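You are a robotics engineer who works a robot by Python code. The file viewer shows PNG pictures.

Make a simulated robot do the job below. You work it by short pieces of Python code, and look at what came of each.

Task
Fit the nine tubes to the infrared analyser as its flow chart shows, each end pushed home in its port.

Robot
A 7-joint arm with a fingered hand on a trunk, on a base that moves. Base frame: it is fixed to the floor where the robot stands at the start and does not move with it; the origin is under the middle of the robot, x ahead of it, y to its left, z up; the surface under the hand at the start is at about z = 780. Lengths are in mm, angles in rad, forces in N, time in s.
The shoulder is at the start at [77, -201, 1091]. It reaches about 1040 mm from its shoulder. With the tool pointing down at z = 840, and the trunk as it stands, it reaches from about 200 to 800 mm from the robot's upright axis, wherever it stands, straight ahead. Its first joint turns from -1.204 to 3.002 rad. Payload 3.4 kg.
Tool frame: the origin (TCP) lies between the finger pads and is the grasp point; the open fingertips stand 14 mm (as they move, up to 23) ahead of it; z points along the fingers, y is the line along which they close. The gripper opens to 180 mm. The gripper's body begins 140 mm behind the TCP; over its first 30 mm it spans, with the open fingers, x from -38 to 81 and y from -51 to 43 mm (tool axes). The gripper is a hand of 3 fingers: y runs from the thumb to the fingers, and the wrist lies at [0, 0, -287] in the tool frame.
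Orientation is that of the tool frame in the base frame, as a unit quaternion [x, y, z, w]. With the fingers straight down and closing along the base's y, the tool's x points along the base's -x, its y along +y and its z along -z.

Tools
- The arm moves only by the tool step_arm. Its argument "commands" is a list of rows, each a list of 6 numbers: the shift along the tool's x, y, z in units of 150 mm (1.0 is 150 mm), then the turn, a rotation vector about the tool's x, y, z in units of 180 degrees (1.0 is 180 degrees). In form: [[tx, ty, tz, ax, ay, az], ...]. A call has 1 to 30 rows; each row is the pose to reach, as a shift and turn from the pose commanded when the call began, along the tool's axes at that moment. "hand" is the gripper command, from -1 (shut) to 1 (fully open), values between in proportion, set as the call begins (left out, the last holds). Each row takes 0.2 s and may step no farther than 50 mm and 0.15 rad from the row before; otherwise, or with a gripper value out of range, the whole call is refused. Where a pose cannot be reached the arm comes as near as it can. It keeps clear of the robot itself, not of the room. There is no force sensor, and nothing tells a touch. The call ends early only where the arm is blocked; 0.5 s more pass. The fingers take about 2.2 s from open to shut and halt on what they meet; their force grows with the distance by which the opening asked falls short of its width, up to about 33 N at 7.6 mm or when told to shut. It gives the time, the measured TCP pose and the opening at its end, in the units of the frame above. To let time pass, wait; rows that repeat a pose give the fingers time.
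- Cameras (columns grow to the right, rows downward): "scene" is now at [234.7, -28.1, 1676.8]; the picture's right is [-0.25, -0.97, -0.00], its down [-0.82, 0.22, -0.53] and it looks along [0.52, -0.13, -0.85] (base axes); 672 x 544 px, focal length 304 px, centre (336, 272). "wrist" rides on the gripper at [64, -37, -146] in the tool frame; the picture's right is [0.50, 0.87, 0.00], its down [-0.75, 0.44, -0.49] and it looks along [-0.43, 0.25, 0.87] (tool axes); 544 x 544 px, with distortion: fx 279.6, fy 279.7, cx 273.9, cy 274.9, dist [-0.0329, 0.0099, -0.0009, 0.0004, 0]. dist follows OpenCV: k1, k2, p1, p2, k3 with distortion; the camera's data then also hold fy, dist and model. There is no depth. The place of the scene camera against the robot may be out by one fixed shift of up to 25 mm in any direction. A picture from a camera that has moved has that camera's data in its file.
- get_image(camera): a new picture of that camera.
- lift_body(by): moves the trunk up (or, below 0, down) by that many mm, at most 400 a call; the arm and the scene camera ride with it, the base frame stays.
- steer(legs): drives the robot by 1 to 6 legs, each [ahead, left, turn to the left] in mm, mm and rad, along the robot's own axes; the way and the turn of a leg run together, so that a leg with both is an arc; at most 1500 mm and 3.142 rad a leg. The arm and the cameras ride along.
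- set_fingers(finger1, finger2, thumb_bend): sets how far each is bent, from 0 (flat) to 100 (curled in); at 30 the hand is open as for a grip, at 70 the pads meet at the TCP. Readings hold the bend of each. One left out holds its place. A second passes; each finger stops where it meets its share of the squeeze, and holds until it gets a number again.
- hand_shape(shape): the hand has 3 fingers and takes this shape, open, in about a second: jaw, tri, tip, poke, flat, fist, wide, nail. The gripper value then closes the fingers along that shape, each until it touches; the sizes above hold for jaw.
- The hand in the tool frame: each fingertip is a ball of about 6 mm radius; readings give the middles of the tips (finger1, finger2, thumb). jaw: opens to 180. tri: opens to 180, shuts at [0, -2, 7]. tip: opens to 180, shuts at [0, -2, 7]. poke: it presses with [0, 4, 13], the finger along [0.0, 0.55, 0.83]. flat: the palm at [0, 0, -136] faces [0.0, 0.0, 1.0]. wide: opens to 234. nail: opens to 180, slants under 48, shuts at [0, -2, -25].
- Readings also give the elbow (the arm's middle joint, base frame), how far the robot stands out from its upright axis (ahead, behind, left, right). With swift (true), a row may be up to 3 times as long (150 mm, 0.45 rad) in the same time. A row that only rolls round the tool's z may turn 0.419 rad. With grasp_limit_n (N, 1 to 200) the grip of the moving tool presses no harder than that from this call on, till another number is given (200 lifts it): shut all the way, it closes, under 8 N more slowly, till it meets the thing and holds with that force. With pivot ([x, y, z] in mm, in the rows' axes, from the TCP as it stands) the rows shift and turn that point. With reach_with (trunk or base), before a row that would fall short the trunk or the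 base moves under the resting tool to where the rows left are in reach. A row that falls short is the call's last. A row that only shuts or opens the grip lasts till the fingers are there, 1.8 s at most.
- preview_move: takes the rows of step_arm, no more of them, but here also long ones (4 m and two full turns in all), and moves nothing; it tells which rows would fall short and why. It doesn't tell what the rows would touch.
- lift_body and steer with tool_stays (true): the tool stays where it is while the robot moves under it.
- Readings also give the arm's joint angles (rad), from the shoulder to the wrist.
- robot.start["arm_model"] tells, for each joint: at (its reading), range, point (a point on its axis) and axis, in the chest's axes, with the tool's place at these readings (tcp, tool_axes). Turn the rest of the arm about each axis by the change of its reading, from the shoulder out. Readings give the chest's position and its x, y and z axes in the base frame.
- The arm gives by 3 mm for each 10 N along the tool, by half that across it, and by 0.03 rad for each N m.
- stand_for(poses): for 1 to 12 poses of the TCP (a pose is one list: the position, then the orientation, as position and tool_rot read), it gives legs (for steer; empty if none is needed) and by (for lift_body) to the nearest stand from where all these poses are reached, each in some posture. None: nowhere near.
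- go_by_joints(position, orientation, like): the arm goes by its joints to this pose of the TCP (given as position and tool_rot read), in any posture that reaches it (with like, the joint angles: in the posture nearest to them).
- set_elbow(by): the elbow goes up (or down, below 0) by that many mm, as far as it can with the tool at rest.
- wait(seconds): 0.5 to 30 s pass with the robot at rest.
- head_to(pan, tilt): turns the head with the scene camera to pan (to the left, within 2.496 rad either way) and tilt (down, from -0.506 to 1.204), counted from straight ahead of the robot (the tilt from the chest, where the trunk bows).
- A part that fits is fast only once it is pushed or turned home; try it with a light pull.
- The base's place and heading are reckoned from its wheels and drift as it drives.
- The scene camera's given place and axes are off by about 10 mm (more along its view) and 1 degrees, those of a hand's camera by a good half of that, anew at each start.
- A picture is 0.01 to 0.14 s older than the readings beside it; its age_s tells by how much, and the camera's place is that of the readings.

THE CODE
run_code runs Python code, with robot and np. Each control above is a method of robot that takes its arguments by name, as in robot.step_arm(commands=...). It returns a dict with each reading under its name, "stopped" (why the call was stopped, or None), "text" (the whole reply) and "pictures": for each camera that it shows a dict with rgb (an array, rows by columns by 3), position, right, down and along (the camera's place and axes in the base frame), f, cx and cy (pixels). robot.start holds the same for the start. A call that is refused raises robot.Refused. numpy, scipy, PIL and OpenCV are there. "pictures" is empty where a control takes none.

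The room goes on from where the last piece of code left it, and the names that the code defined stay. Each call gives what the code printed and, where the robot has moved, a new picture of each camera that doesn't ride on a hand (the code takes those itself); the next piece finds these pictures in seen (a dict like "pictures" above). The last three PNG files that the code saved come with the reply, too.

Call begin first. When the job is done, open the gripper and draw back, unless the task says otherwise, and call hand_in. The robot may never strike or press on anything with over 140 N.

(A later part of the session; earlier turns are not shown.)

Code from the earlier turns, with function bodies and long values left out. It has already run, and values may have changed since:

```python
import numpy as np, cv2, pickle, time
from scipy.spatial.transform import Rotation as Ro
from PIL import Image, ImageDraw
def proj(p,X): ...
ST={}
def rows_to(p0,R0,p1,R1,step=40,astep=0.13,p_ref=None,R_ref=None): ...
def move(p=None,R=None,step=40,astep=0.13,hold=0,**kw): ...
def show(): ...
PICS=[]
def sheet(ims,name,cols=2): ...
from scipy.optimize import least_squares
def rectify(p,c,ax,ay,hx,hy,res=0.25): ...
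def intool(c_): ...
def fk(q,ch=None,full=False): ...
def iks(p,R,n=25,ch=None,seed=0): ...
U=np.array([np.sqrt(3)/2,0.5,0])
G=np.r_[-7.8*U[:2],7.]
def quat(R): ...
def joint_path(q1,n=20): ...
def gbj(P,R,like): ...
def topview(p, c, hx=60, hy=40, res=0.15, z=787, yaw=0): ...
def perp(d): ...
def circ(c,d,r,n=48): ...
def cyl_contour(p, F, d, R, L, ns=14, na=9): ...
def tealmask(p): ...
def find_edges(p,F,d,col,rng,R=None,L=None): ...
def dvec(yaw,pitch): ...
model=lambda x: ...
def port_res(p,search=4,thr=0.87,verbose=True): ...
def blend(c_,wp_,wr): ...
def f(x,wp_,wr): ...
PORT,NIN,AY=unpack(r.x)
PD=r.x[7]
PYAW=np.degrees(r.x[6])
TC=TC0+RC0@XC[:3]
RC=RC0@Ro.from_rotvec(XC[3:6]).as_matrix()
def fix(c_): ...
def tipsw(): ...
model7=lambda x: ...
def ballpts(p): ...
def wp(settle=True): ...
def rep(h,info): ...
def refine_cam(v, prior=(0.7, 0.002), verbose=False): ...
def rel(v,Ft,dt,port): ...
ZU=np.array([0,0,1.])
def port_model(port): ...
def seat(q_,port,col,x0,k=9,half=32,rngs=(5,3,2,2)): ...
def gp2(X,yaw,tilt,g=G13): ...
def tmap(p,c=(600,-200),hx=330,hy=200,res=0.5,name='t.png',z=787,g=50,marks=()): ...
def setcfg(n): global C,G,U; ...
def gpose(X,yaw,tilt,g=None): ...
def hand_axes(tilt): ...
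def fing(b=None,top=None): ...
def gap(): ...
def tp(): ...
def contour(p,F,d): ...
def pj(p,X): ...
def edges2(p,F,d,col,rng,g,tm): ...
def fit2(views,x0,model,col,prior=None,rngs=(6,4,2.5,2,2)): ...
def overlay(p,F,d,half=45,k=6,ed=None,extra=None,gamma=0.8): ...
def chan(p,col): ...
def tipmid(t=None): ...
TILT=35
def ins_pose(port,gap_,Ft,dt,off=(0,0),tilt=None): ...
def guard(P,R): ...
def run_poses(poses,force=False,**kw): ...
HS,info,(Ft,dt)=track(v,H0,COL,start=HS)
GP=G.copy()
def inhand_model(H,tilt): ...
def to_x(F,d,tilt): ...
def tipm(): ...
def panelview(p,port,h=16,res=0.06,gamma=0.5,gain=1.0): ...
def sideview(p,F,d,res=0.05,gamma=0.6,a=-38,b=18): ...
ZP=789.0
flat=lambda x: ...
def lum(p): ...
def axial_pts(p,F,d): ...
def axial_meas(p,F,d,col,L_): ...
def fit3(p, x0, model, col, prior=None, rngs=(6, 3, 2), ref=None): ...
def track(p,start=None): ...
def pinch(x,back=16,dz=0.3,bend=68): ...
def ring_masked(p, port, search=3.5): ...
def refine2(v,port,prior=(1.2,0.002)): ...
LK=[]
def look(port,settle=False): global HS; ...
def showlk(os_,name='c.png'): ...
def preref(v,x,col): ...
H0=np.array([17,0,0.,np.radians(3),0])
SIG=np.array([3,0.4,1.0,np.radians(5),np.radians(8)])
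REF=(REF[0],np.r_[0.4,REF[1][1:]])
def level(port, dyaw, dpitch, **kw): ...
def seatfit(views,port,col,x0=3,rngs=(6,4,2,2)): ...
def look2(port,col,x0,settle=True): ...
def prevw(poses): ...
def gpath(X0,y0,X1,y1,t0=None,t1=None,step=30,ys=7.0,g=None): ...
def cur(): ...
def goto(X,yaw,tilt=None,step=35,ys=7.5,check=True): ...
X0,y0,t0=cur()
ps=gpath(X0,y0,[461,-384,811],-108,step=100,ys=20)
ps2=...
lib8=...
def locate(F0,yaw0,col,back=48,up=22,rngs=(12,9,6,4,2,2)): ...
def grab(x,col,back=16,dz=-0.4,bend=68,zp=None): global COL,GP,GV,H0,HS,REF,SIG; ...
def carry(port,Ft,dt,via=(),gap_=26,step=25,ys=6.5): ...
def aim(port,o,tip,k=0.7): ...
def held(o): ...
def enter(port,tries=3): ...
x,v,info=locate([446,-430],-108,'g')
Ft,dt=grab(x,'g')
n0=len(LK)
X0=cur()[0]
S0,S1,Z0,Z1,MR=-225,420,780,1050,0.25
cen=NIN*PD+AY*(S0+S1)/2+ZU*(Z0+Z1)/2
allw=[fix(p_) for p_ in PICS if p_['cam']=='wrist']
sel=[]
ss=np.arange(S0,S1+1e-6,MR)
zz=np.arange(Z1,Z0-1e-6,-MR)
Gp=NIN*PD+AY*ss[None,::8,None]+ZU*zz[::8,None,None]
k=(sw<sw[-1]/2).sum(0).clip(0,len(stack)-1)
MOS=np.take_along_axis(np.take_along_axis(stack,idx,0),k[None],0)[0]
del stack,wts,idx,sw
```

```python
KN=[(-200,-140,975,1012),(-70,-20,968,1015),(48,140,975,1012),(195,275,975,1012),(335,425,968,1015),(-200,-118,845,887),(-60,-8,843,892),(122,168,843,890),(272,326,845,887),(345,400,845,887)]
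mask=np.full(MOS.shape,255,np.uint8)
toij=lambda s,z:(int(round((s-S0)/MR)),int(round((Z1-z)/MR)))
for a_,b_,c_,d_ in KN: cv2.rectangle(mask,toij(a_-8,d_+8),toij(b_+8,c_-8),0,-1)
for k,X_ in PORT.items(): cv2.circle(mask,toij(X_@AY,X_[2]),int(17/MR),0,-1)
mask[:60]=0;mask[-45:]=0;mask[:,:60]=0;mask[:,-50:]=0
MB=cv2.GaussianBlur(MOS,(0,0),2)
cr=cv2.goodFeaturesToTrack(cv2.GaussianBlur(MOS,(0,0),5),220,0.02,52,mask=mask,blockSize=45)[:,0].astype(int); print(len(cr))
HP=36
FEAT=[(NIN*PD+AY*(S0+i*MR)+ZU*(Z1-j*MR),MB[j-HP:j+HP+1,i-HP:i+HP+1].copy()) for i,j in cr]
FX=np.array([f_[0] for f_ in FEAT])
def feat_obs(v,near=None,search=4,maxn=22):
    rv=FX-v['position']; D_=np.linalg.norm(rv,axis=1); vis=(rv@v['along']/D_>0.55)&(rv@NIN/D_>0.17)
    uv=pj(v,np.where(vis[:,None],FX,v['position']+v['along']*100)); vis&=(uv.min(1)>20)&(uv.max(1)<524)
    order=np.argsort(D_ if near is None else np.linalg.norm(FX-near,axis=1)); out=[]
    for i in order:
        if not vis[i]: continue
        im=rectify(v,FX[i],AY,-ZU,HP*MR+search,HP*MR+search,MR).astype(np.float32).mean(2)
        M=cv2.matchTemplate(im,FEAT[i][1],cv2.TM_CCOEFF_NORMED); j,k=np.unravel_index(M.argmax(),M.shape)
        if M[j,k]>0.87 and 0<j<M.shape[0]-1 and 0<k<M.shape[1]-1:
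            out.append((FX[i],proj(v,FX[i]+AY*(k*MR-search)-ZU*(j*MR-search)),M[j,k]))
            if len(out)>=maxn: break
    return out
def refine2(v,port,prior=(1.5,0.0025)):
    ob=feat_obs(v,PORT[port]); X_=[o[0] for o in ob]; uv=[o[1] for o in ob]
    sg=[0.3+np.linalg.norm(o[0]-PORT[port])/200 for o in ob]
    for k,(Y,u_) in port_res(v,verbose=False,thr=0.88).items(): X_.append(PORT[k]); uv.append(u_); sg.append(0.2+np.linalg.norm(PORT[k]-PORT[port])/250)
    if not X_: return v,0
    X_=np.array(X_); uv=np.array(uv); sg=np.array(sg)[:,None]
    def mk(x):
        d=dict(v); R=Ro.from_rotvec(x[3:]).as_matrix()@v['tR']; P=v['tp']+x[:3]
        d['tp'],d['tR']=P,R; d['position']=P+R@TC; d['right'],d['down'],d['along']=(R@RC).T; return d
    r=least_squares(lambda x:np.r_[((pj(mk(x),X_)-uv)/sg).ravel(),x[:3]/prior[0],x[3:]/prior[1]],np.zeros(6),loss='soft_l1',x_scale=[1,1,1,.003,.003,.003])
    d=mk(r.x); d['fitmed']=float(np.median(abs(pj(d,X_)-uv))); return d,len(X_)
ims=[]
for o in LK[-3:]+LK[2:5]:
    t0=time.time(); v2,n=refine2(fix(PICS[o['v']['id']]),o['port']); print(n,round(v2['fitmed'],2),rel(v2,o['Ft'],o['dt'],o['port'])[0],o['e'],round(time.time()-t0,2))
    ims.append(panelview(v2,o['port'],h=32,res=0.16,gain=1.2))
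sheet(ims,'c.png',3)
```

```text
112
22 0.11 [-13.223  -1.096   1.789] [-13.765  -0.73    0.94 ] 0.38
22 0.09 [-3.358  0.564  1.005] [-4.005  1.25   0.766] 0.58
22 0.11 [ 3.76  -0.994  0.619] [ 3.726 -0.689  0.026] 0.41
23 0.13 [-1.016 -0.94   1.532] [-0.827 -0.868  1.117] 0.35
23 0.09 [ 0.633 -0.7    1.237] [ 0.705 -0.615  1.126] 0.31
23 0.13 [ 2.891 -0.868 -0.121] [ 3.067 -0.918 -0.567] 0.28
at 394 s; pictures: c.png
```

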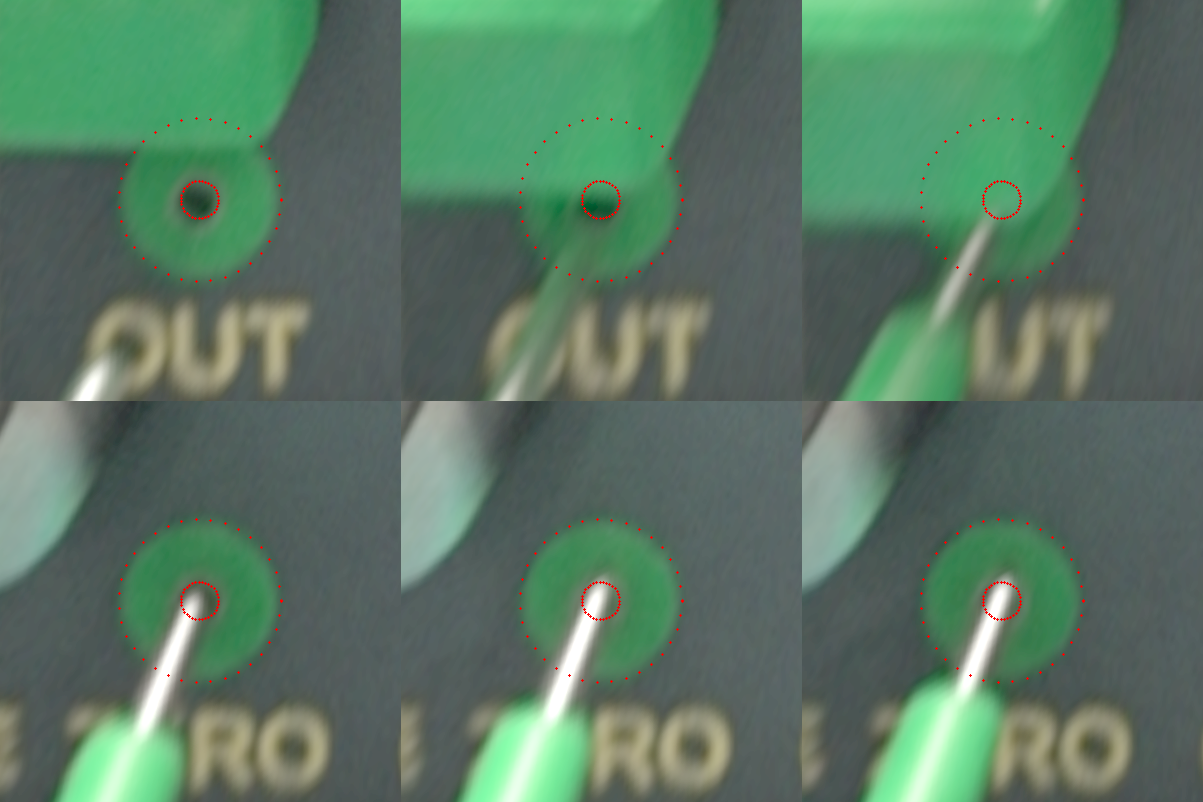

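```python
lib9=r'''
_edges2=edges2 if '_edges2' not in globals() else _edges2
DROP=[]
def edges2(*a):
    E,n,ok,tag,side=_edges2(*a)
    for t in DROP: ok=ok&(tag!=t)
    return E,n,ok,tag,side
REF0=(np.zeros(56),np.array([np.nan,0.6,0.2,-0.1,0.2]))
def seat1(v2,port,col,x0):
    m=port_model(port); DROP[:]=[1]
    try: x_,info=fit3(v2,[x0,0,0,0,0],m,col,prior=lambda x:np.r_[(x[0]-x0)/10,x[1]/0.1,x[2]/0.05,x[3]/0.5,x[4]/0.2],ref=REF0,rngs=(6,4,3,2))
    finally: DROP[:]=[]
    return x_,m(x_)[:2],info
def look2(port,col,x0,settle=True):
    v2,n=refine2(wp(settle),port); x_,(Fw,dw),info=seat1(v2,port,col,x0)
    cv=lambda P:np.array([P@NIN,P@AY,P[2]]).round(1)
    gw=v2['tp']+v2['tR']@tipm()-PORT[port]; give=v2['tp']-ST['cp']
    print('  seat gap %.1f'%x_[0],np.degrees(x_[1:3]).round(1),info['n'],round(info['med'],2),'| tips',cv(gw),'give',cv(give),'open',round(gap(),1),'n',n)
    o=dict(v=v2,Ft=v2['tR'].T@(Fw-v2['tp']),dt=v2['tR'].T@dw,x=x_,port=port,give=cv(give),tips=cv(gw),info=info,rear=Fw-26*dw); LK.append(o); return o
def push(port,target=9.0):
    o=LK[-1]; dep=o['e'][0]; a=o['ang']
    if abs(a[1])>1.5 or abs(a[0])>1.5: move(*level(port,-np.clip(a[0],-4,4),-np.clip(a[1],-5,5)),astep=0.04)
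    h0=HS[0]
    while dep<target-0.7:
        st=min(3,target-dep); move(ST['cp']+NIN*st,step=1.5); DROP[:]=[1] if dep+st>6 else []
        try: o=look(port,True)
        finally: DROP[:]=[]
        adv=o['e'][0]-dep; dep=o['e'][0]
        if adv<0.4*st or HS[0]<h0-2.5 or gap()<18: print('push stalled at',round(dep,1)); break
    return dep
G68=np.r_[-5.6*U[:2],7.]
def home(port,col,dep,first=True):
    Xp=PORT[port]; g0=12-dep
    if first:
        fing(64); X0=cur()[0]
        move(*gpose(Xp-NIN*(g0+36)-ZU*1.0,PYAW,TILT,G68),step=8,astep=0.06)
        o=look2(port,col,g0); g0=o['x'][0]
        if o['info']['n']<14 or abs(o['x'][2])>0.2 or g0>7.5: print('check plug'); return o
    else: o=LK[-1]; g0=o['x'][0]
    d=o['v']['tR']@o['dt']; corr=AY*o['give'][1]*0.7+ZU*o['give'][2]*0.5
    move(*gpose(o['rear']-d*9-corr,PYAW,TILT,G68),step=4); fing(68)
    move(*gpose(Xp-NIN*(g0+31)-corr,PYAW,TILT,G68),step=2)
    move(*gpose(Xp-NIN*30-corr,PYAW,TILT,G68),step=1.5); o=look2(port,col,0.5)
    for k in range(3):
        if o['x'][0]<0.7 or abs(o['tips'][2])>3: break
        move(ST['cp']+NIN*1.5-ZU*o['tips'][2]*0.7-AY*o['tips'][1]*0.7,step=1.5); o=look2(port,col,0.5)
    return o
def pulltest(port,col):
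    Xp=PORT[port]
    move(ST['cp']-NIN*4,step=4); fing(63); move(*gpose(Xp-NIN*19,PYAW,TILT),step=6); fing(67)
    move(ST['cp']-NIN*3,step=1.5); fing(63); move(*gpose(Xp-NIN*46+ZU*8,PYAW,TILT),step=10)
    return look2(port,col,0.5)
'''
open('lib9.py','w').write(lib9); exec(lib9)
LK[-1]['e']=np.array([3.76,-1,0.6]); n0=len(LK)
dep=push('ZERO_O'); o=home('ZERO_O','g',dep)
if o['x'][0]<0.9: o=pulltest('ZERO_O','g')
showlk(LK[n0:][-4:])
```

```text
t 395.0 h [18.7 -1.1 -2.5] [-4.8  6. ] 22 0.26 ax nan | tip [ 6.5 -0.7  0.4] [-0.6  1. ] ray [ 7.1 16.7] n 22 give [ 0.4  0.3 -0.7] gap 19.7 mid [ 0.6 -1.   0.2]
t 396.1 h [18.6 -1.2 -2.5] [-4.5  5.3] 22 0.22 ax nan | tip [ 8.5 -0.3  0.5] [-0.8  0.3] ray [ 9.8 21.7] n 22 give [-0.1  0.7 -0.2] gap 19.7 mid [ 0.6 -1.   0.2]
  seat gap 4.4 [ 1.6 -0.1] 42 0.21 | tips [-42.    0.1  -5.8] give [ 1.   0.1 -0.9] open 36.3 n 22
  seat gap -1.0 [-5.2 -0.5] 26 0.26 | tips [-33.8   0.1  -4.3] give [ 0.5  0.1 -0.6] open 19.5 n 22
  seat gap 3.7 [1.4 0. ] 42 0.22 | tips [-48.9  -0.5   4.9] give [ 0.1 -0.5 -0.5] open 37.9 n 22
at 413 s; pictures: scene, c.png
```

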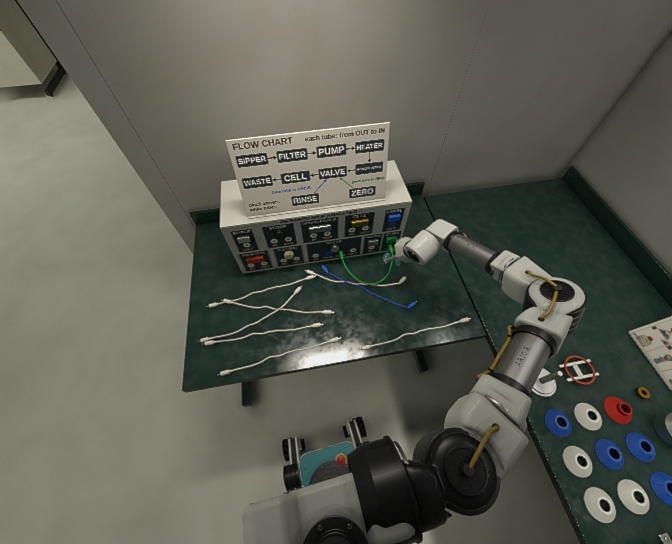

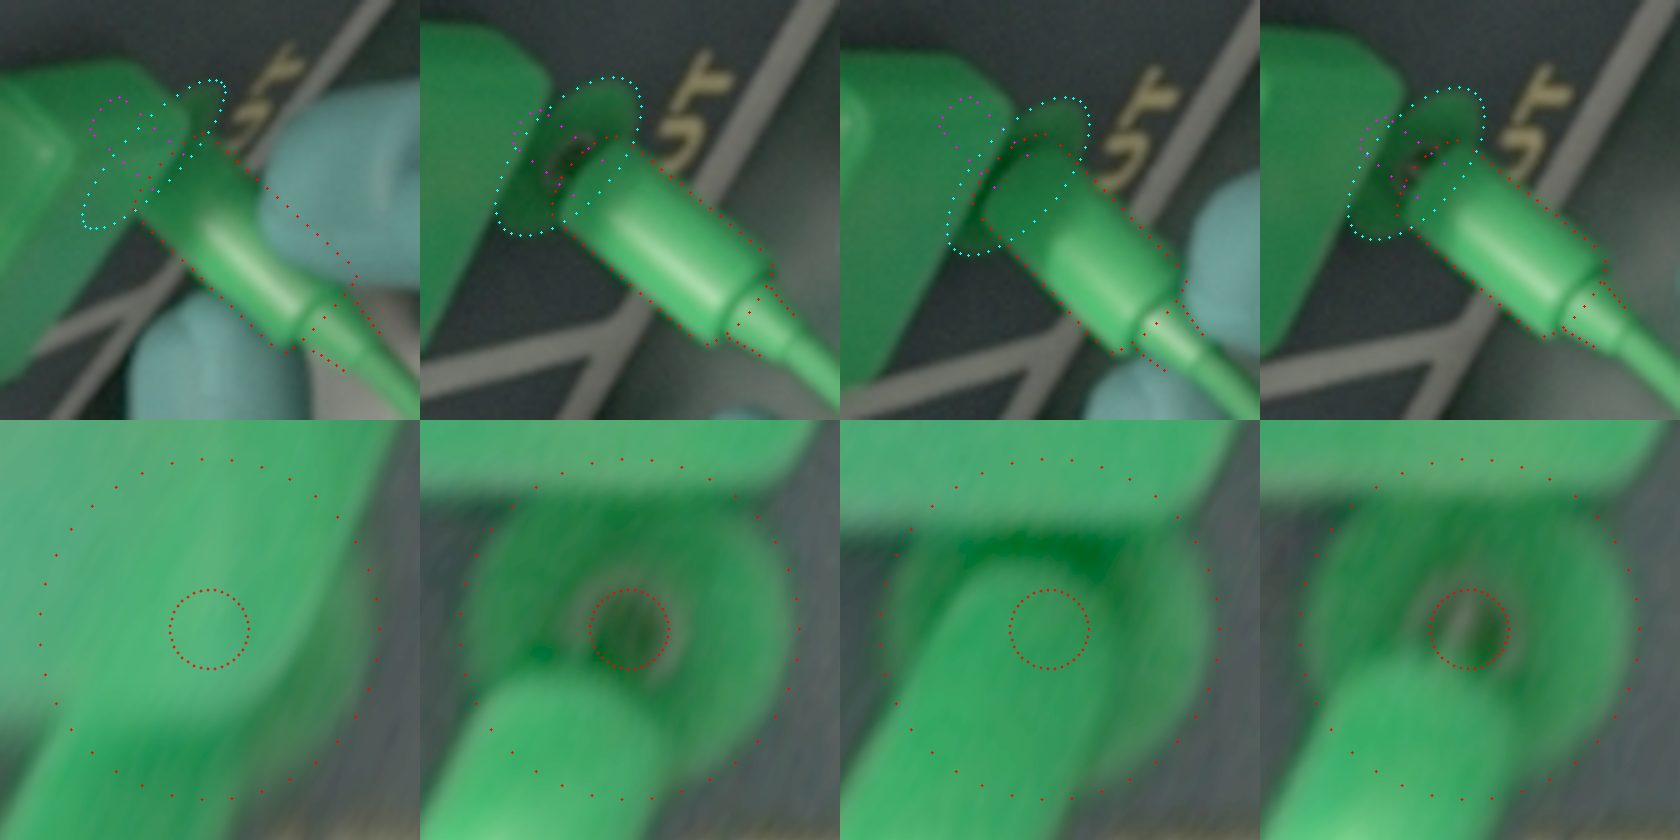

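```python
def home(port,col,dep,first=True,maxk=6):
    Xp=PORT[port]; g0=12-dep
    if first:
        fing(64)
        move(*gpose(Xp-NIN*(g0+36)+ZU*1.0,PYAW,TILT,G68),step=8,astep=0.06)
        o=look2(port,col,g0); g0=o['x'][0]
        if o['info']['n']<14 or abs(o['x'][2])>0.2 or g0>7.5: print('check plug'); return o
    else: o=LK[-1]; g0=o['x'][0]
    d=o['v']['tR']@o['dt']; corr=AY*o['give'][1]*0.7+ZU*o['give'][2]*0.5
    move(*gpose(o['rear']-d*8-corr+ZU*0.7,PYAW,TILT,G68),step=4); fing(68)
    move(*gpose(Xp-NIN*(g0+30)-corr+ZU*0.7,PYAW,TILT,G68),step=2); o=look2(port,col,g0-1)
    for k in range(maxk):
        t=o['tips']; lead=(ST['cp']+ST['cR']@G68-Xp)@NIN
        if t[0]>-29.8 or abs(t[2])>5 or lead>-23: break
        move(ST['cp']+NIN*np.clip(-29.0-t[0],1.2,2.5)-ZU*np.clip(t[2]-0.5,-2,2)*0.8-AY*np.clip(t[1],-1.5,1.5)*0.7,step=1.5); o=look2(port,col,0.7)
    print('  lead',round((ST['cp']+ST['cR']@G68-Xp)@NIN,1))
    return o
n0=len(LK); o=home('ZERO_O','g',8.3,first=False)
showlk(LK[n0:][-4:])
```

```text
seat gap 4.1 [0.6 0.1] 23 0.22 | tips [-33.1   0.3   1.7] give [ 0.3 -0.3 -0.4] open 18.4 n 22
  seat gap -0.6 [-3.6  4.3] 28 0.27 | tips [-30.7  -0.8  -0.4] give [ 0.6  0.3 -0.2] open 21.5 n 22
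  seat gap -0.2 [-1.8 -0.2] 21 0.16 | tips [-29.5   0.3   0.7] give [-0.4 -0.1 -0. ] open 19.6 n 22
  lead -29.5
at 420 s; pictures: scene, c.png
```

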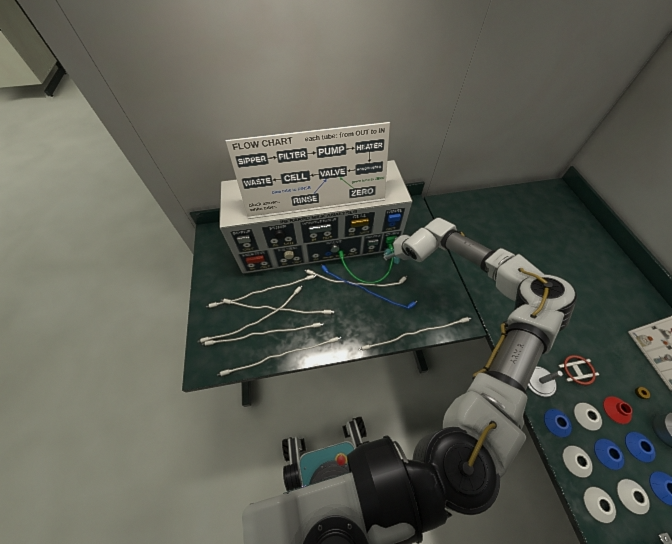

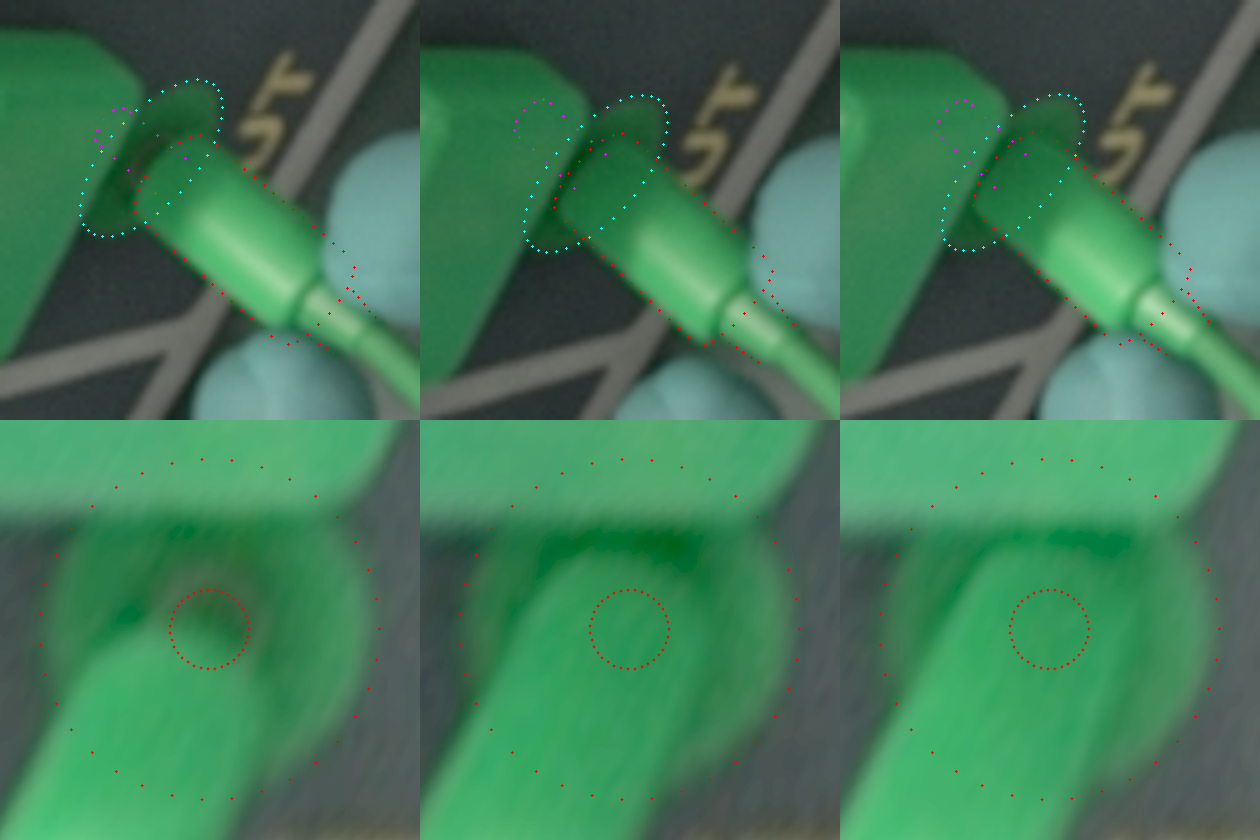

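```python
n0=len(LK); port='ZERO_O'; Xp=PORT[port]
move(ST['cp']+NIN*2,step=1); o=look2(port,'g',0.3)
move(ST['cp']-NIN*5,step=4); fing(63); o=look2(port,'g',0.3)
move(*gpose(Xp-NIN*19,PYAW,TILT),step=6); fing(67); o=look2(port,'g',0.3)
move(ST['cp']-NIN*3,step=1.5); o=look2(port,'g',0.3)
fing(63); move(*gpose(Xp-NIN*46+ZU*8,PYAW,TILT),step=10); o=look2(port,'g',0.3)
showlk([LK[n0+i] for i in (0,1,3,4)])
```

```text
seat gap 0.1 [-0.4 -0.1] 23 0.35 | tips [-26.9   0.3   0.1] give [-0.4 -0.4 -1. ] open 22.9 n 22
  seat gap -1.2 [-2.4  4.4] 38 0.31 | tips [-36.4   0.8  -3.1] give [ 0.8 -0.3  0.1] open 38.4 n 22
  seat gap -0.7 [-1.6  2.6] 21 0.2 | tips [-18.   -0.8  -0.4] give [ 0.9 -0.2 -0.5] open 25.4 n 22
  seat gap -0.7 [-1.3  2.5] 24 0.22 | tips [-19.4  -0.8   0.4] give [ 1.3 -0.7 -0.2] open 22.0 n 22
  seat gap -0.8 [-2.1  2.7] 38 0.25 | tips [-49.1  -0.    6.5] give [-0.2 -0.2  0.8] open 38.2 n 22
at 432 s; pictures: scene, c.png
```

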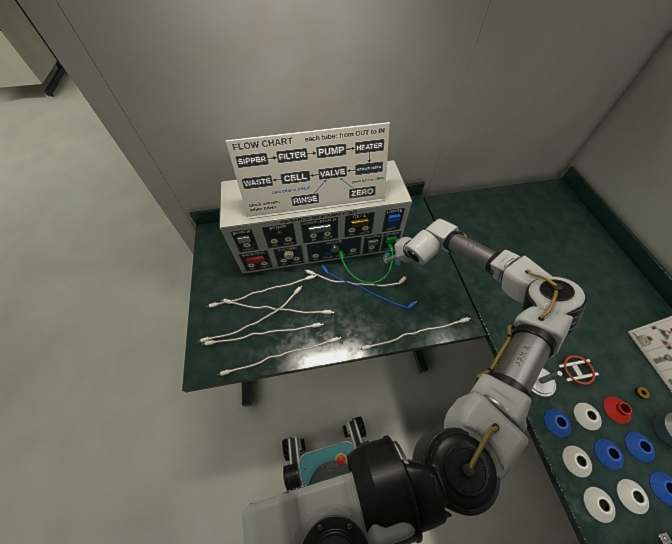

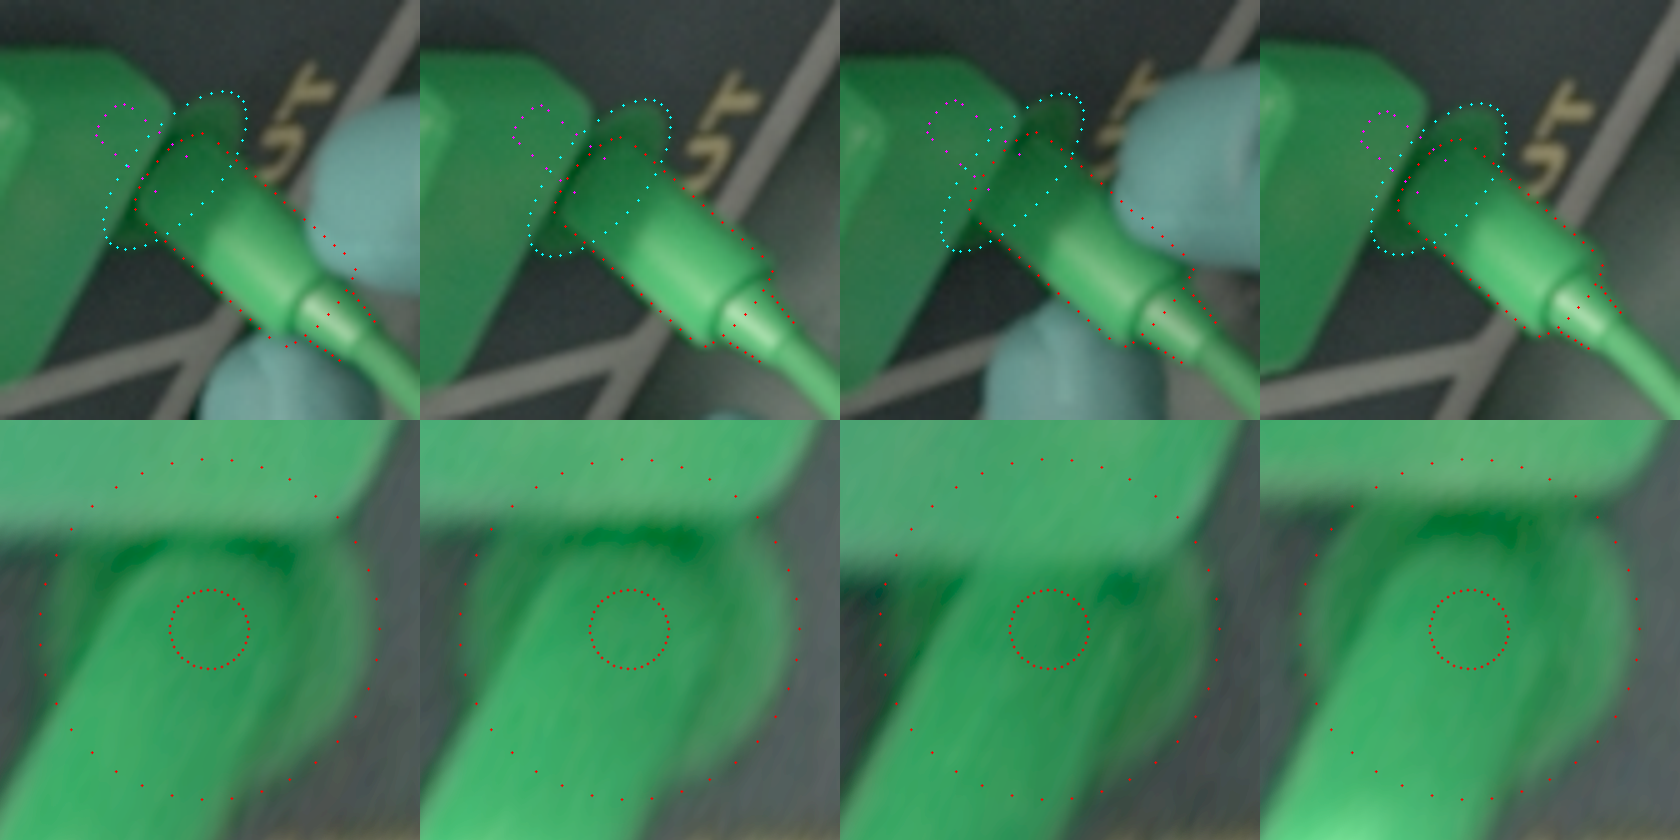

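```python
goto([660,-400,900],PYAW); goto([620,-380,1010],0,20); va=wp(); goto([640,-120,1010],0,20); vb=wp(); goto([640,130,1010],20,20); vc=wp(); show()
def tmerge(views,c,hx,hy,res=0.7,name='t.png'):
    acc=None
    for v in views:
        im=rectify(v,[c[0],c[1],786],[0,-1,0],[-1,0,0],hx,hy,res).astype(np.float32)
        mk=dict(v); m_=(handmask(v)==0).astype(np.float32); m_[:2]=m_[-2:]=0; m_[:,:2]=m_[:,-2:]=0; mk['rgb']=m_
        ok=rectify(mk,[c[0],c[1],786],[0,-1,0],[-1,0,0],hx,hy,res)>0.9
        ys=c[1]+hx-np.arange(im.shape[1])*res; xs=c[0]+hy-np.arange(im.shape[0])*res
        Gd=np.stack(np.broadcast_arrays(xs[:,None],ys[None,:],786.),-1)-v['position']; D_=np.linalg.norm(Gd,axis=2)
        w_=ok*(Gd@v['along']/D_>0.5)/D_
        if acc is None: acc=im*(w_>0)[...,None]; best=w_
        else: s_=w_>best; acc[s_]=im[s_]; best=np.maximum(best,w_)
    im=Image.fromarray(acc.astype(np.uint8)); D=ImageDraw.Draw(im); T=lambda x,y:((c[1]+hx-y)/res,(c[0]+hy-x)/res); g=50
    for x in range(int(np.ceil((c[0]-hy)/g))*g,int(c[0]+hy)+1,g):
        D.text((2,T(x,0)[1]-5),str(x),fill=(255,255,0))
        for y in range(int(np.ceil((c[1]-hx)/g))*g,int(c[1]+hx)+1,g):
            u,v_=T(x,y); D.line([u-2,v_,u+2,v_],fill=(255,255,0)); D.line([u,v_-2,u,v_+2],fill=(255,255,0))
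    for y in range(int(np.ceil((c[1]-hx)/g))*g,int(c[1]+hx)+1,g): D.text((T(0,y)[0]-10,2),str(y),fill=(255,255,0))
    im.save(name); return im
HM=np.zeros((544,544),np.uint8)
for poly in ([(95,544),(175,305),(195,290),(215,298),(300,318),(330,308),(378,325),(378,368),(300,362),(295,544),(252,544),(255,350),(215,342),(160,544)],[(250,360),(250,295),(272,278),(296,295),(296,360)],[(290,225),(335,212),(368,228),(425,258),(460,262),(520,544),(400,544),(398,300),(335,262),(290,262)]):
    cv2.fillPoly(HM,[np.array(poly)],1)
HM=cv2.dilate(HM,np.ones((7,7),np.uint8)); cv2.fillPoly(HM,[np.array([(20,544),(160,320),(200,290),(215,342),(160,544)])],1)
handmask=lambda v:HM
tmerge([va,vb,vc],(570,-120),540,230)
```

```text
p [ 643.7  133.7 1019.5] z [ 0.319  0.115 -0.941] w 49.6 bend [63.0, 63.0, 100.0] tips [[19.3, 10.8, 7.0], [-18.9, 10.6, 7.3], [-0.6, 52.8, -37.8]] q [1.834, 0.145, -1.747, 1.243, -1.553, 1.253, 0.768] elbow [411.0, -224.0, 1320.5] t 441.3
at 441 s; pictures: scene, t.png
```

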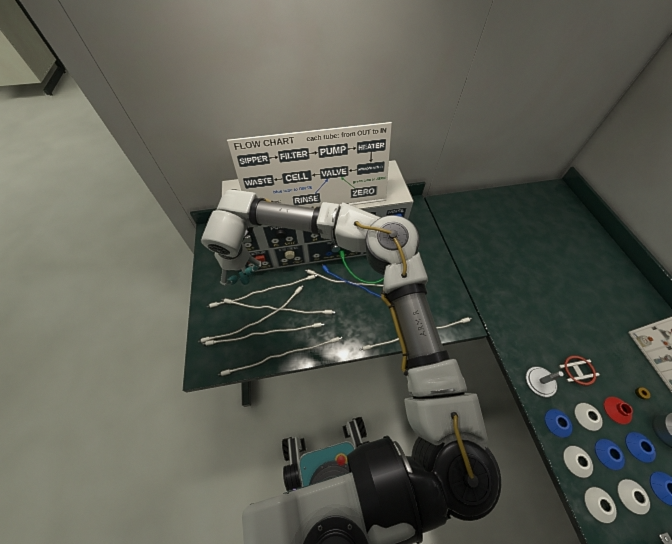

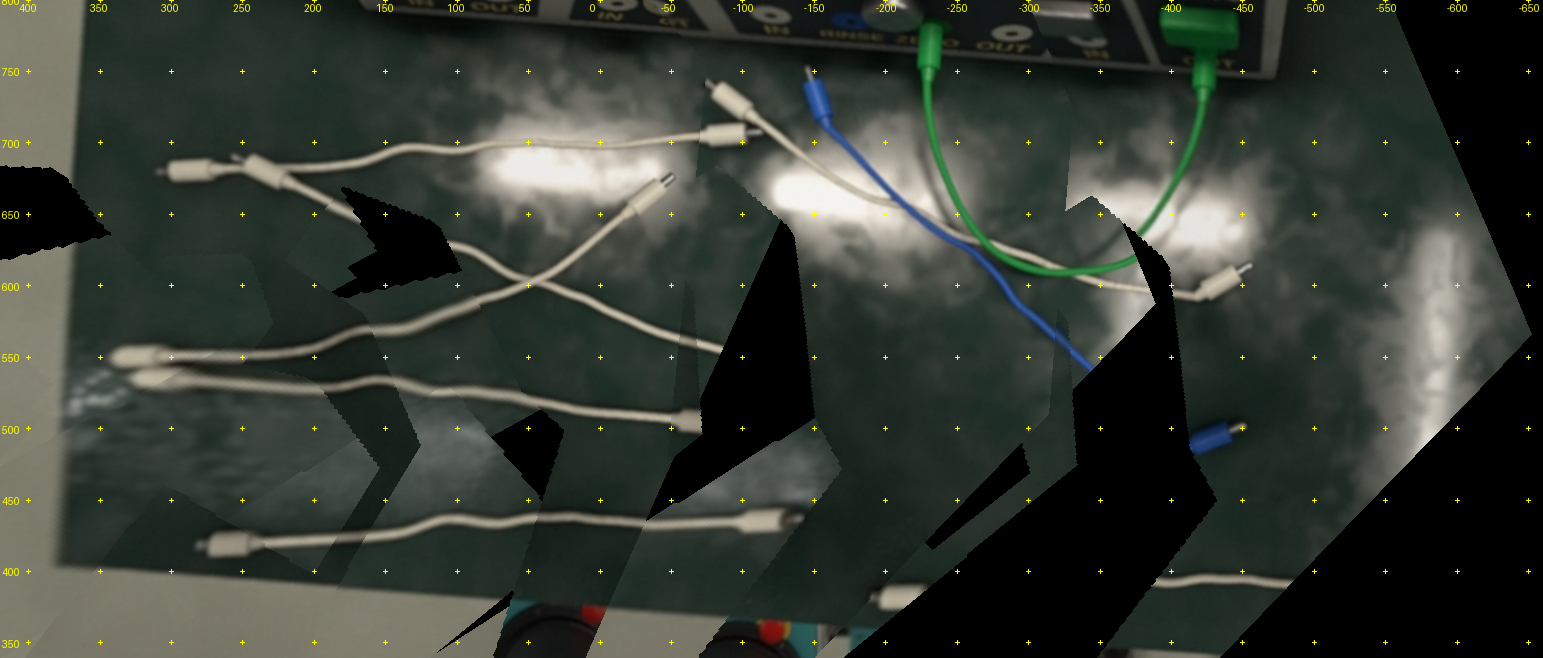

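```python
lib10=r'''
def grab(x,col,back=17,dz=-0.6,bend=68,zp=None,op=63,dyaw=0,side=0):
    global H0,HS,COL,GP,REF,GV,SIG
    zp=ZP if zp is None else zp
    yaw=np.degrees(x[2])+dyaw; d=dvec(x[2],0); X=np.array([x[0],x[1],zp])-back*d; lat=np.cross(ZU,d)
    if abs(ST['r']['bend'][0]-op)>0.5 or abs(ST['r']['bend'][1]-op)>0.5: fing(op)
    move(*gpose(X+[0,0,18]+lat*side,yaw,TILT)); move(*gpose(X+[0,0,2.6]+lat*side,yaw,TILT),step=8)
    if side: move(*gpose(X+[0,0,2.2],yaw,TILT))
    fing(65); move(*gpose(X+[0,0,dz+0.8],yaw,TILT)); v=wp()
    fl=lambda x:(np.array([x[0],x[1],zp]),dvec(x[2],0))
    xf,info=fit3(v,x,fl,col,rngs=(5,3,2,2)); REF=(info['res'][0],np.r_[0.4,np.clip(info['res'][1][1:],-1,1)])
    tm=v['tp']+v['tR']@tipm(); Fw,dw=fl(xf); lat=np.cross(ZU,dw); off=(Fw-tm)@lat
    print(' pre: z',round(tm[2],1),'lat',round(off,1),'back',round((Fw-tm)@dw,1),'n',info['n'],round(info['med'],2),'ref',info['res'][1].round(1))
    if info['n']<26 or abs(off)>3.5:
        overlay(v,Fw,dw).save('loc.png'); raise Exception('plug not seen between the tips')
    move(ST['cp']+lat*off*0.7+ZU*np.clip(zp+dz-0.8-tm[2],-1.5,0.6)*0.7)
    fing(bend); g=wp(); GP=tipm(); COL=col; GV=g
    H0=np.array([back+1.,0,-1.2,-np.radians(dyaw)*0.5,0]); HS=H0.copy(); SIG=np.array([4,0.4,1.0,np.radians(5),np.radians(8)])
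    m=inhand_model(None,TILT); HS,info=fit3(intool(g),H0,m,col,prior=lambda x:(x-H0)/SIG*0.4,ref=REF,rngs=(9,6,4,2,2))
    print(' shut',ST['r']['fingertips'][:2],round(gap(),1),tipsw()[:2,2].round(1)); rep(HS,info)
    return m(HS)
def finish(port,col):
    dep=push(port); o=home(port,col,dep)
    if o['tips'][0]<-31 or o['tips'][0]>-20: print('not flush'); return o
    t=o['tips']
    if t[0]<-28.3: move(ST['cp']+NIN*1.8-ZU*np.clip(t[2]-0.5,-2,2)*0.8-AY*np.clip(t[1],-1.5,1.5)*0.7,step=1); o=look2(port,col,0.3)
    return pulltest(port,col)
def pulltest(port,col):
    Xp=PORT[port]
    fing(64); move(*gpose(Xp-NIN*19,PYAW,TILT),step=6); fing(67)
    move(ST['cp']-NIN*3,step=1.5); fing(64); move(*gpose(Xp-NIN*44+ZU*8,PYAW,TILT),step=10)
    return look2(port,col,0.5)
'''
open('lib10.py','w').write(lib10); exec(lib10)
DONE={'VAL_Z':'green','ZERO_O':'green'}
TILT=37
goto([640,-60,930],30)
x,v,info=locate([740,-83],46,'w'); print(guard(*gpose([730,-95,789],np.degrees(x[2])-4,TILT)))
P,R=gpose(np.r_[x[:2],789]-17*dvec(x[2],0),np.degrees(x[2])-4,TILT); print('cam to panel',PD-(P+R@TC)@NIN)
overlay(v,*flat(x),half=80,k=5).save('c.png')
```

```text
loc [736.4 -85.4] 52.9 51 0.07 [[28, 9, 4, 10]]
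None
cam to panel 23.320330841825466
at 446 s; pictures: scene, c.png
```

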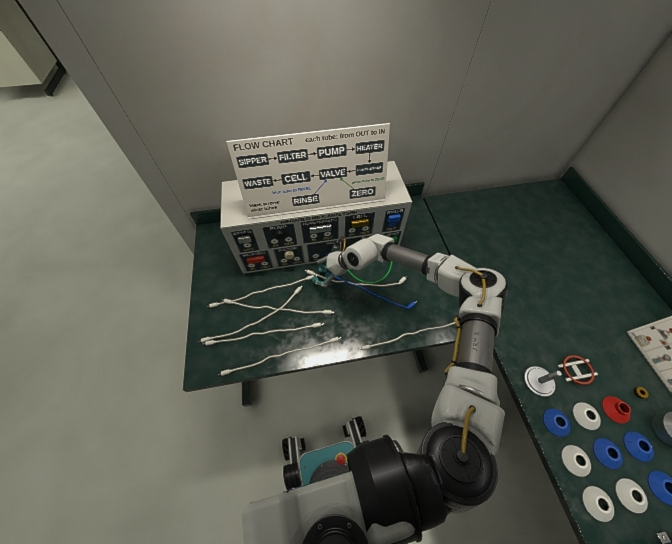

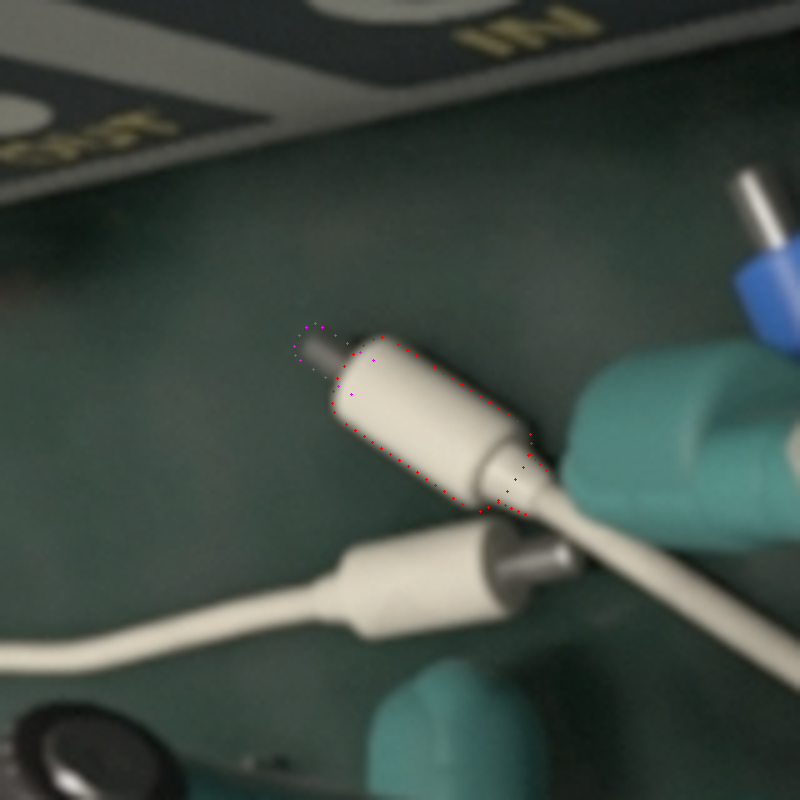

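```python
goto([690,-70,825],0); goto([727,-54,815],0); goto([727,-54,792.5],0,step=8); print(tipsw())
goto([694,-54,792.5],0,step=6); goto([697,-54,820],0,step=10)
x,v,info=locate(x[:2],np.degrees(x[2])-4,'w')
overlay(v,*flat(x),half=80,k=5).save('c.png')
```

```text
[[726.043 -72.486 790.656]
 [725.186 -34.485 789.827]
 [664.379 -52.827 800.59 ]]
loc [736.6 -84.7] 53.2 51 0.22 [[28, 9, 4, 10]]
at 459 s; pictures: scene, c.png
```

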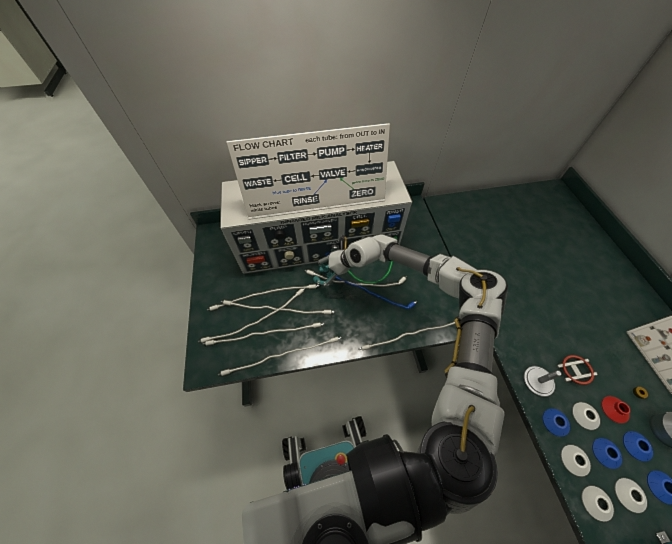

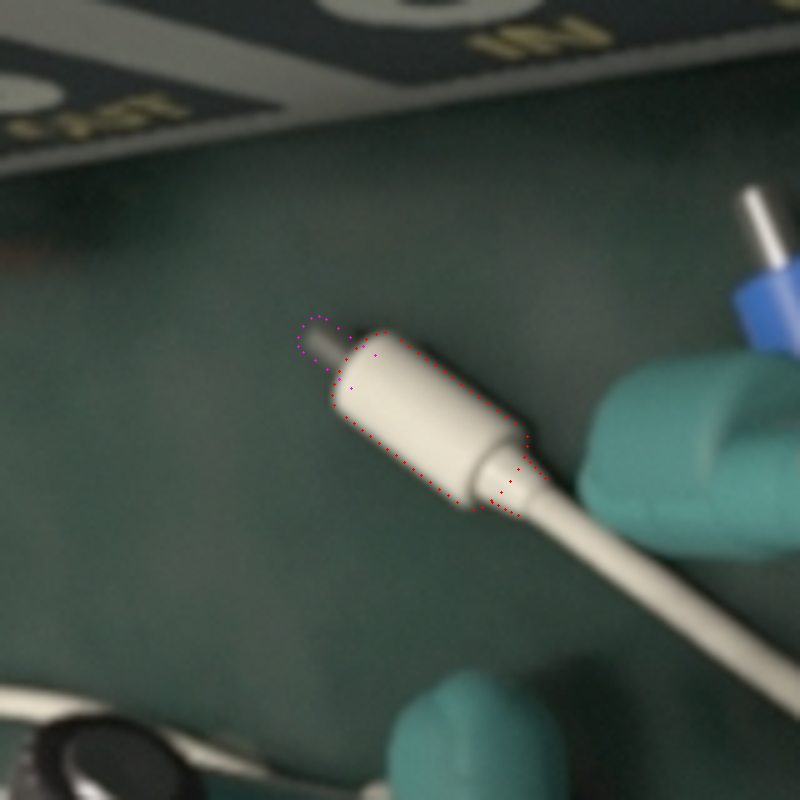

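```python
Ft,dt=grab(x,'w',dyaw=-3)
n0=len(LK); X0=cur()[0]
if carry('VAL_I',Ft,dt,via=[X0+[-12,-8,14]]):
    ok=enter('VAL_I'); showlk(LK[n0:][-4:])
```

```text
pre: z 787.8 lat -1.1 back 18.4 n 41 0.07 ref [1.2 0.9 0.6 0.3 0.6]
 shut [[4.5, 3.0, 7.9], [-19.8, 8.4, 9.6]] 25.0 [793.2 788.9]
  h [16.6 -0.7 -3.1] [ 4.6 -0.6] 31 0.09 [8, 9, 4, 10]
t 469.6 h [19.3 -1.  -2.8] [7.6 1.4] 6 0.53 ax nan | tip [-11.6  -1.6   0.4] [-2.9  1.7] ray [-10.7 -17.8] n 24 give [-0.2 -0.3 -1. ] gap 24.5 mid [-2.2 -1.3 -1.9]
not held
at 470 s; pictures: scene, c.png
```

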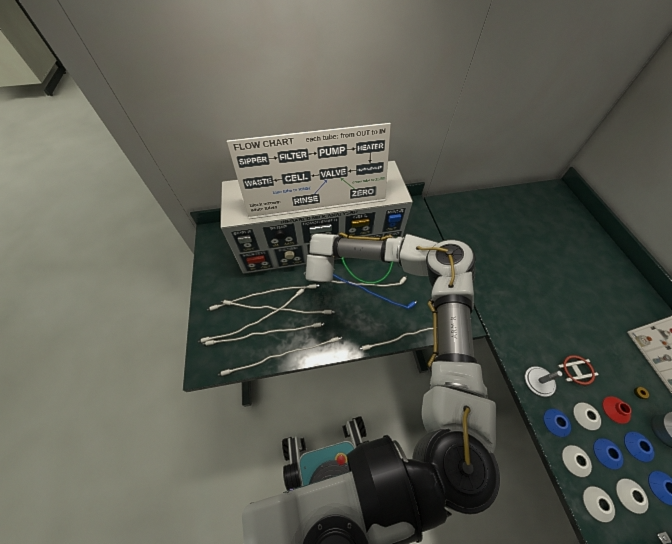

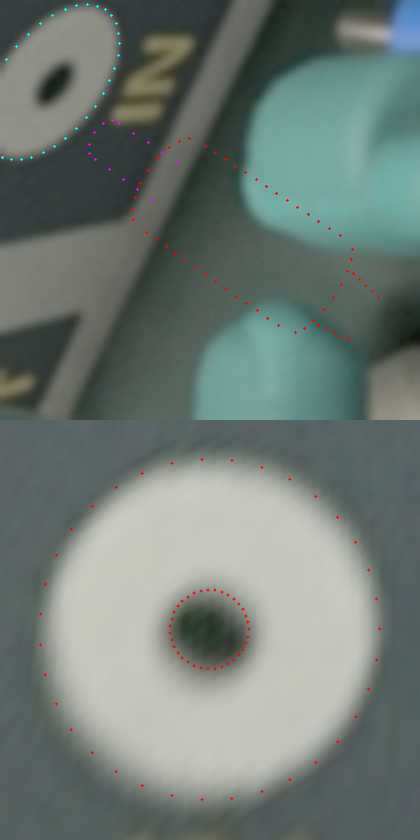

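```python
lib11=r'''
def grab(x,col,back=17,dz=0.0,bend=68,zp=None,op=63,dyaw=0,side=0,tries=4):
    global H0,HS,COL,GP,REF,GV,SIG
    zp=ZP if zp is None else zp
    fl=lambda x:(np.array([x[0],x[1],zp]),dvec(x[2],0))
    for tr in range(tries):
        yaw=np.degrees(x[2])+dyaw; d=dvec(x[2],0); X=np.array([x[0],x[1],zp])-back*d; lat=np.cross(ZU,d)
        if tr==0:
            if abs(ST['r']['bend'][0]-op)>0.5 or abs(ST['r']['bend'][1]-op)>0.5: fing(op)
            move(*gpose(X+[0,0,18]+lat*side,yaw,TILT))
        move(*gpose(X+[0,0,3.0]+lat*side,yaw,TILT),step=8)
        if side: move(*gpose(X+[0,0,2.6],yaw,TILT))
        fing(65); move(*gpose(X+[0,0,dz+1.0],yaw,TILT)); v=wp()
        xf,info=fit3(v,x,fl,col,rngs=(5,3,2,2)); REF=(info['res'][0],np.r_[0.4,np.clip(info['res'][1][1:],-1,1)])
        tm=v['tp']+v['tR']@tipm(); Fw,dw=fl(xf); lat=np.cross(ZU,dw); off=(Fw-tm)@lat
        print(' pre: z',round(tm[2],1),'lat',round(off,1),'back',round((Fw-tm)@dw,1),'n',info['n'],round(info['med'],2),ST['r']['fingertips'][:2])
        if info['n']<26 or abs(off)>3.5:
            overlay(v,Fw,dw).save('loc.png'); raise Exception('plug not seen between the tips')
        cr=lat*off*0.7+ZU*np.clip(zp+dz-0.4-tm[2],-1.2,1.0)*0.6
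        if np.linalg.norm(cr)>0.45: move(ST['cp']+cr)
        fing(bend); g=wp(); GP=tipm(); COL=col; GV=g
        H0=np.array([back+1.,0,-1.2,-np.radians(dyaw)*0.5,0]); HS=H0.copy(); SIG=np.array([4,0.4,1.0,np.radians(5),np.radians(8)])
        m=inhand_model(None,TILT); HS,info=fit3(intool(g),H0,m,col,prior=lambda x:(x-H0)/SIG*0.4,ref=REF,rngs=(9,6,4,2,2))
        print(' shut',ST['r']['fingertips'][:2],round(gap(),1),tipsw()[:2,2].round(1)); rep(HS,info)
        if 19<gap()<23.3 and abs(GP[0])<2.6 and HS[2]>-4.2 and abs(HS[3])<np.radians(11) and info['n']>=20: return m(HS)
        print(' poor grip, again'); Fh,dh=m(HS); Fh=g['tp']+g['tR']@Fh; dh=g['tR']@dh
        fing(op); move(ST['cp']+ZU*3); v=wp()
        x,info=fit2([v],[Fh[0],Fh[1],np.arctan2(dh[1],dh[0])],fl,col,rngs=(9,6,4,2,2)); dz+=0.3*(tr==0)
        if info['n']<30: overlay(v,*fl(x),half=60,k=4).save('loc.png'); raise Exception('lost the plug')
    raise Exception('no good grip')
'''
open('lib11.py','w').write(lib11); exec(lib11)
fing(63); goto([660,-125,850],5); v=wp(); tmap(v,(690,-130),150,100,res=0.3)
```

```text
at 472 s; pictures: scene, t.png
```

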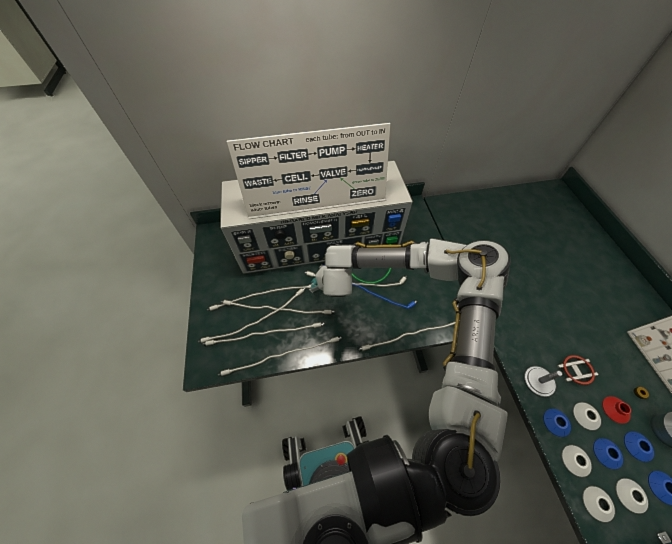

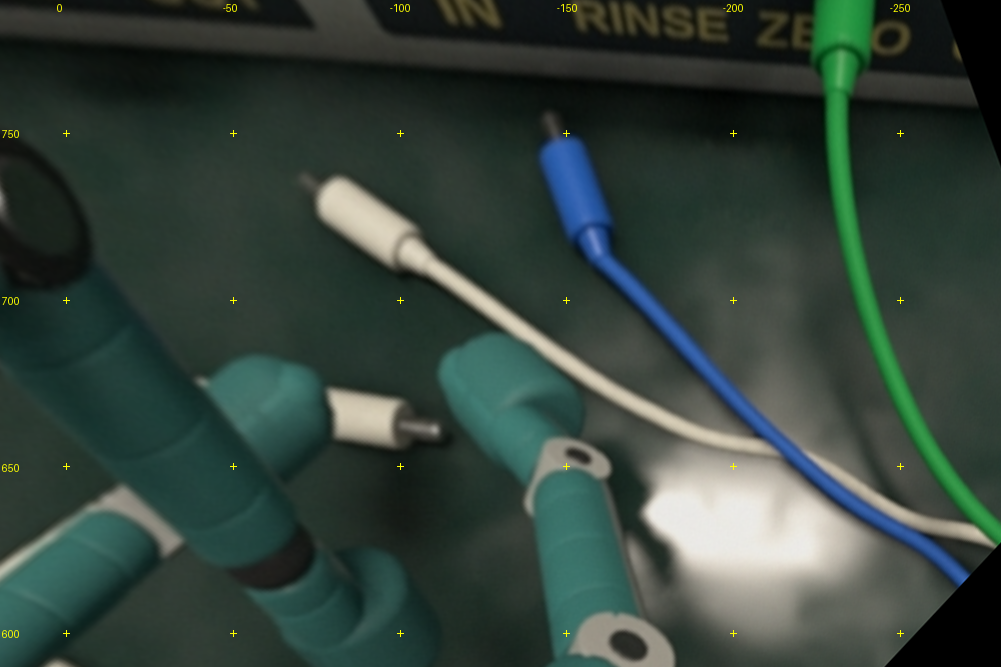

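```python
x,v,info=locate([730,-80],53,'w'); assert info['n']>=42 and info['med']<0.4
Ft,dt=grab(x,'w',dyaw=-2)
n0=len(LK); X0=cur()[0]
if carry('VAL_I',Ft,dt,via=[X0+[-4,-8,14]]):
    ok=enter('VAL_I'); showlk(LK[n0:][-4:])
```

```text
loc [729.4 -83. ] 56.0 51 0.07 [[28, 9, 4, 10]]
 pre: z 788.1 lat 0.2 back 19.2 n 43 0.22 [[14.7, 9.4, 6.6], [-15.1, 9.3, 8.6]]
 shut [[10.5, 4.3, 7.5], [-11.0, 5.6, 8.1]] 21.5 [791.5 790.3]
  h [18.3 -0.3 -2.1] [1.7 0.2] 32 0.12 [10, 9, 3, 10]
t 485.2 h [19.2 -0.6 -6.1] [ 7.1 11.9] 25 0.2 ax 0.0 | tip [-14.   -3.1   2.1] [-5.5 11.6] ray [-14.6 -21.2] n 24 give [-0.1 -0.6 -0.2] gap 18.4 mid [-1.2 -0.6  0.1]
t 487.2 h [17.9 -2.1 -3.1] [ 7.7 17.4] 26 0.23 ax -1.6 | tip [-4.4  1.7  5.7] [-0.6  5.3] ray [-2.8 -5.5] n 22 give [ 0.  -0.  -0.3] gap 18.4 mid [-1.2 -0.6  0.1]
t 490.1 h [17.6 -6.5 -2.2] [17.7  7.5] 7 0.18 ax nan | tip [ 2.  -1.  -4.4] [-10.6  -4.3] ray [1.2 0.9] n 24 give [ 0.1 -0.2 -0.7] gap 18.3 mid [-1.2  0.   0.4]
entered
at 490 s; pictures: scene, c.png
```

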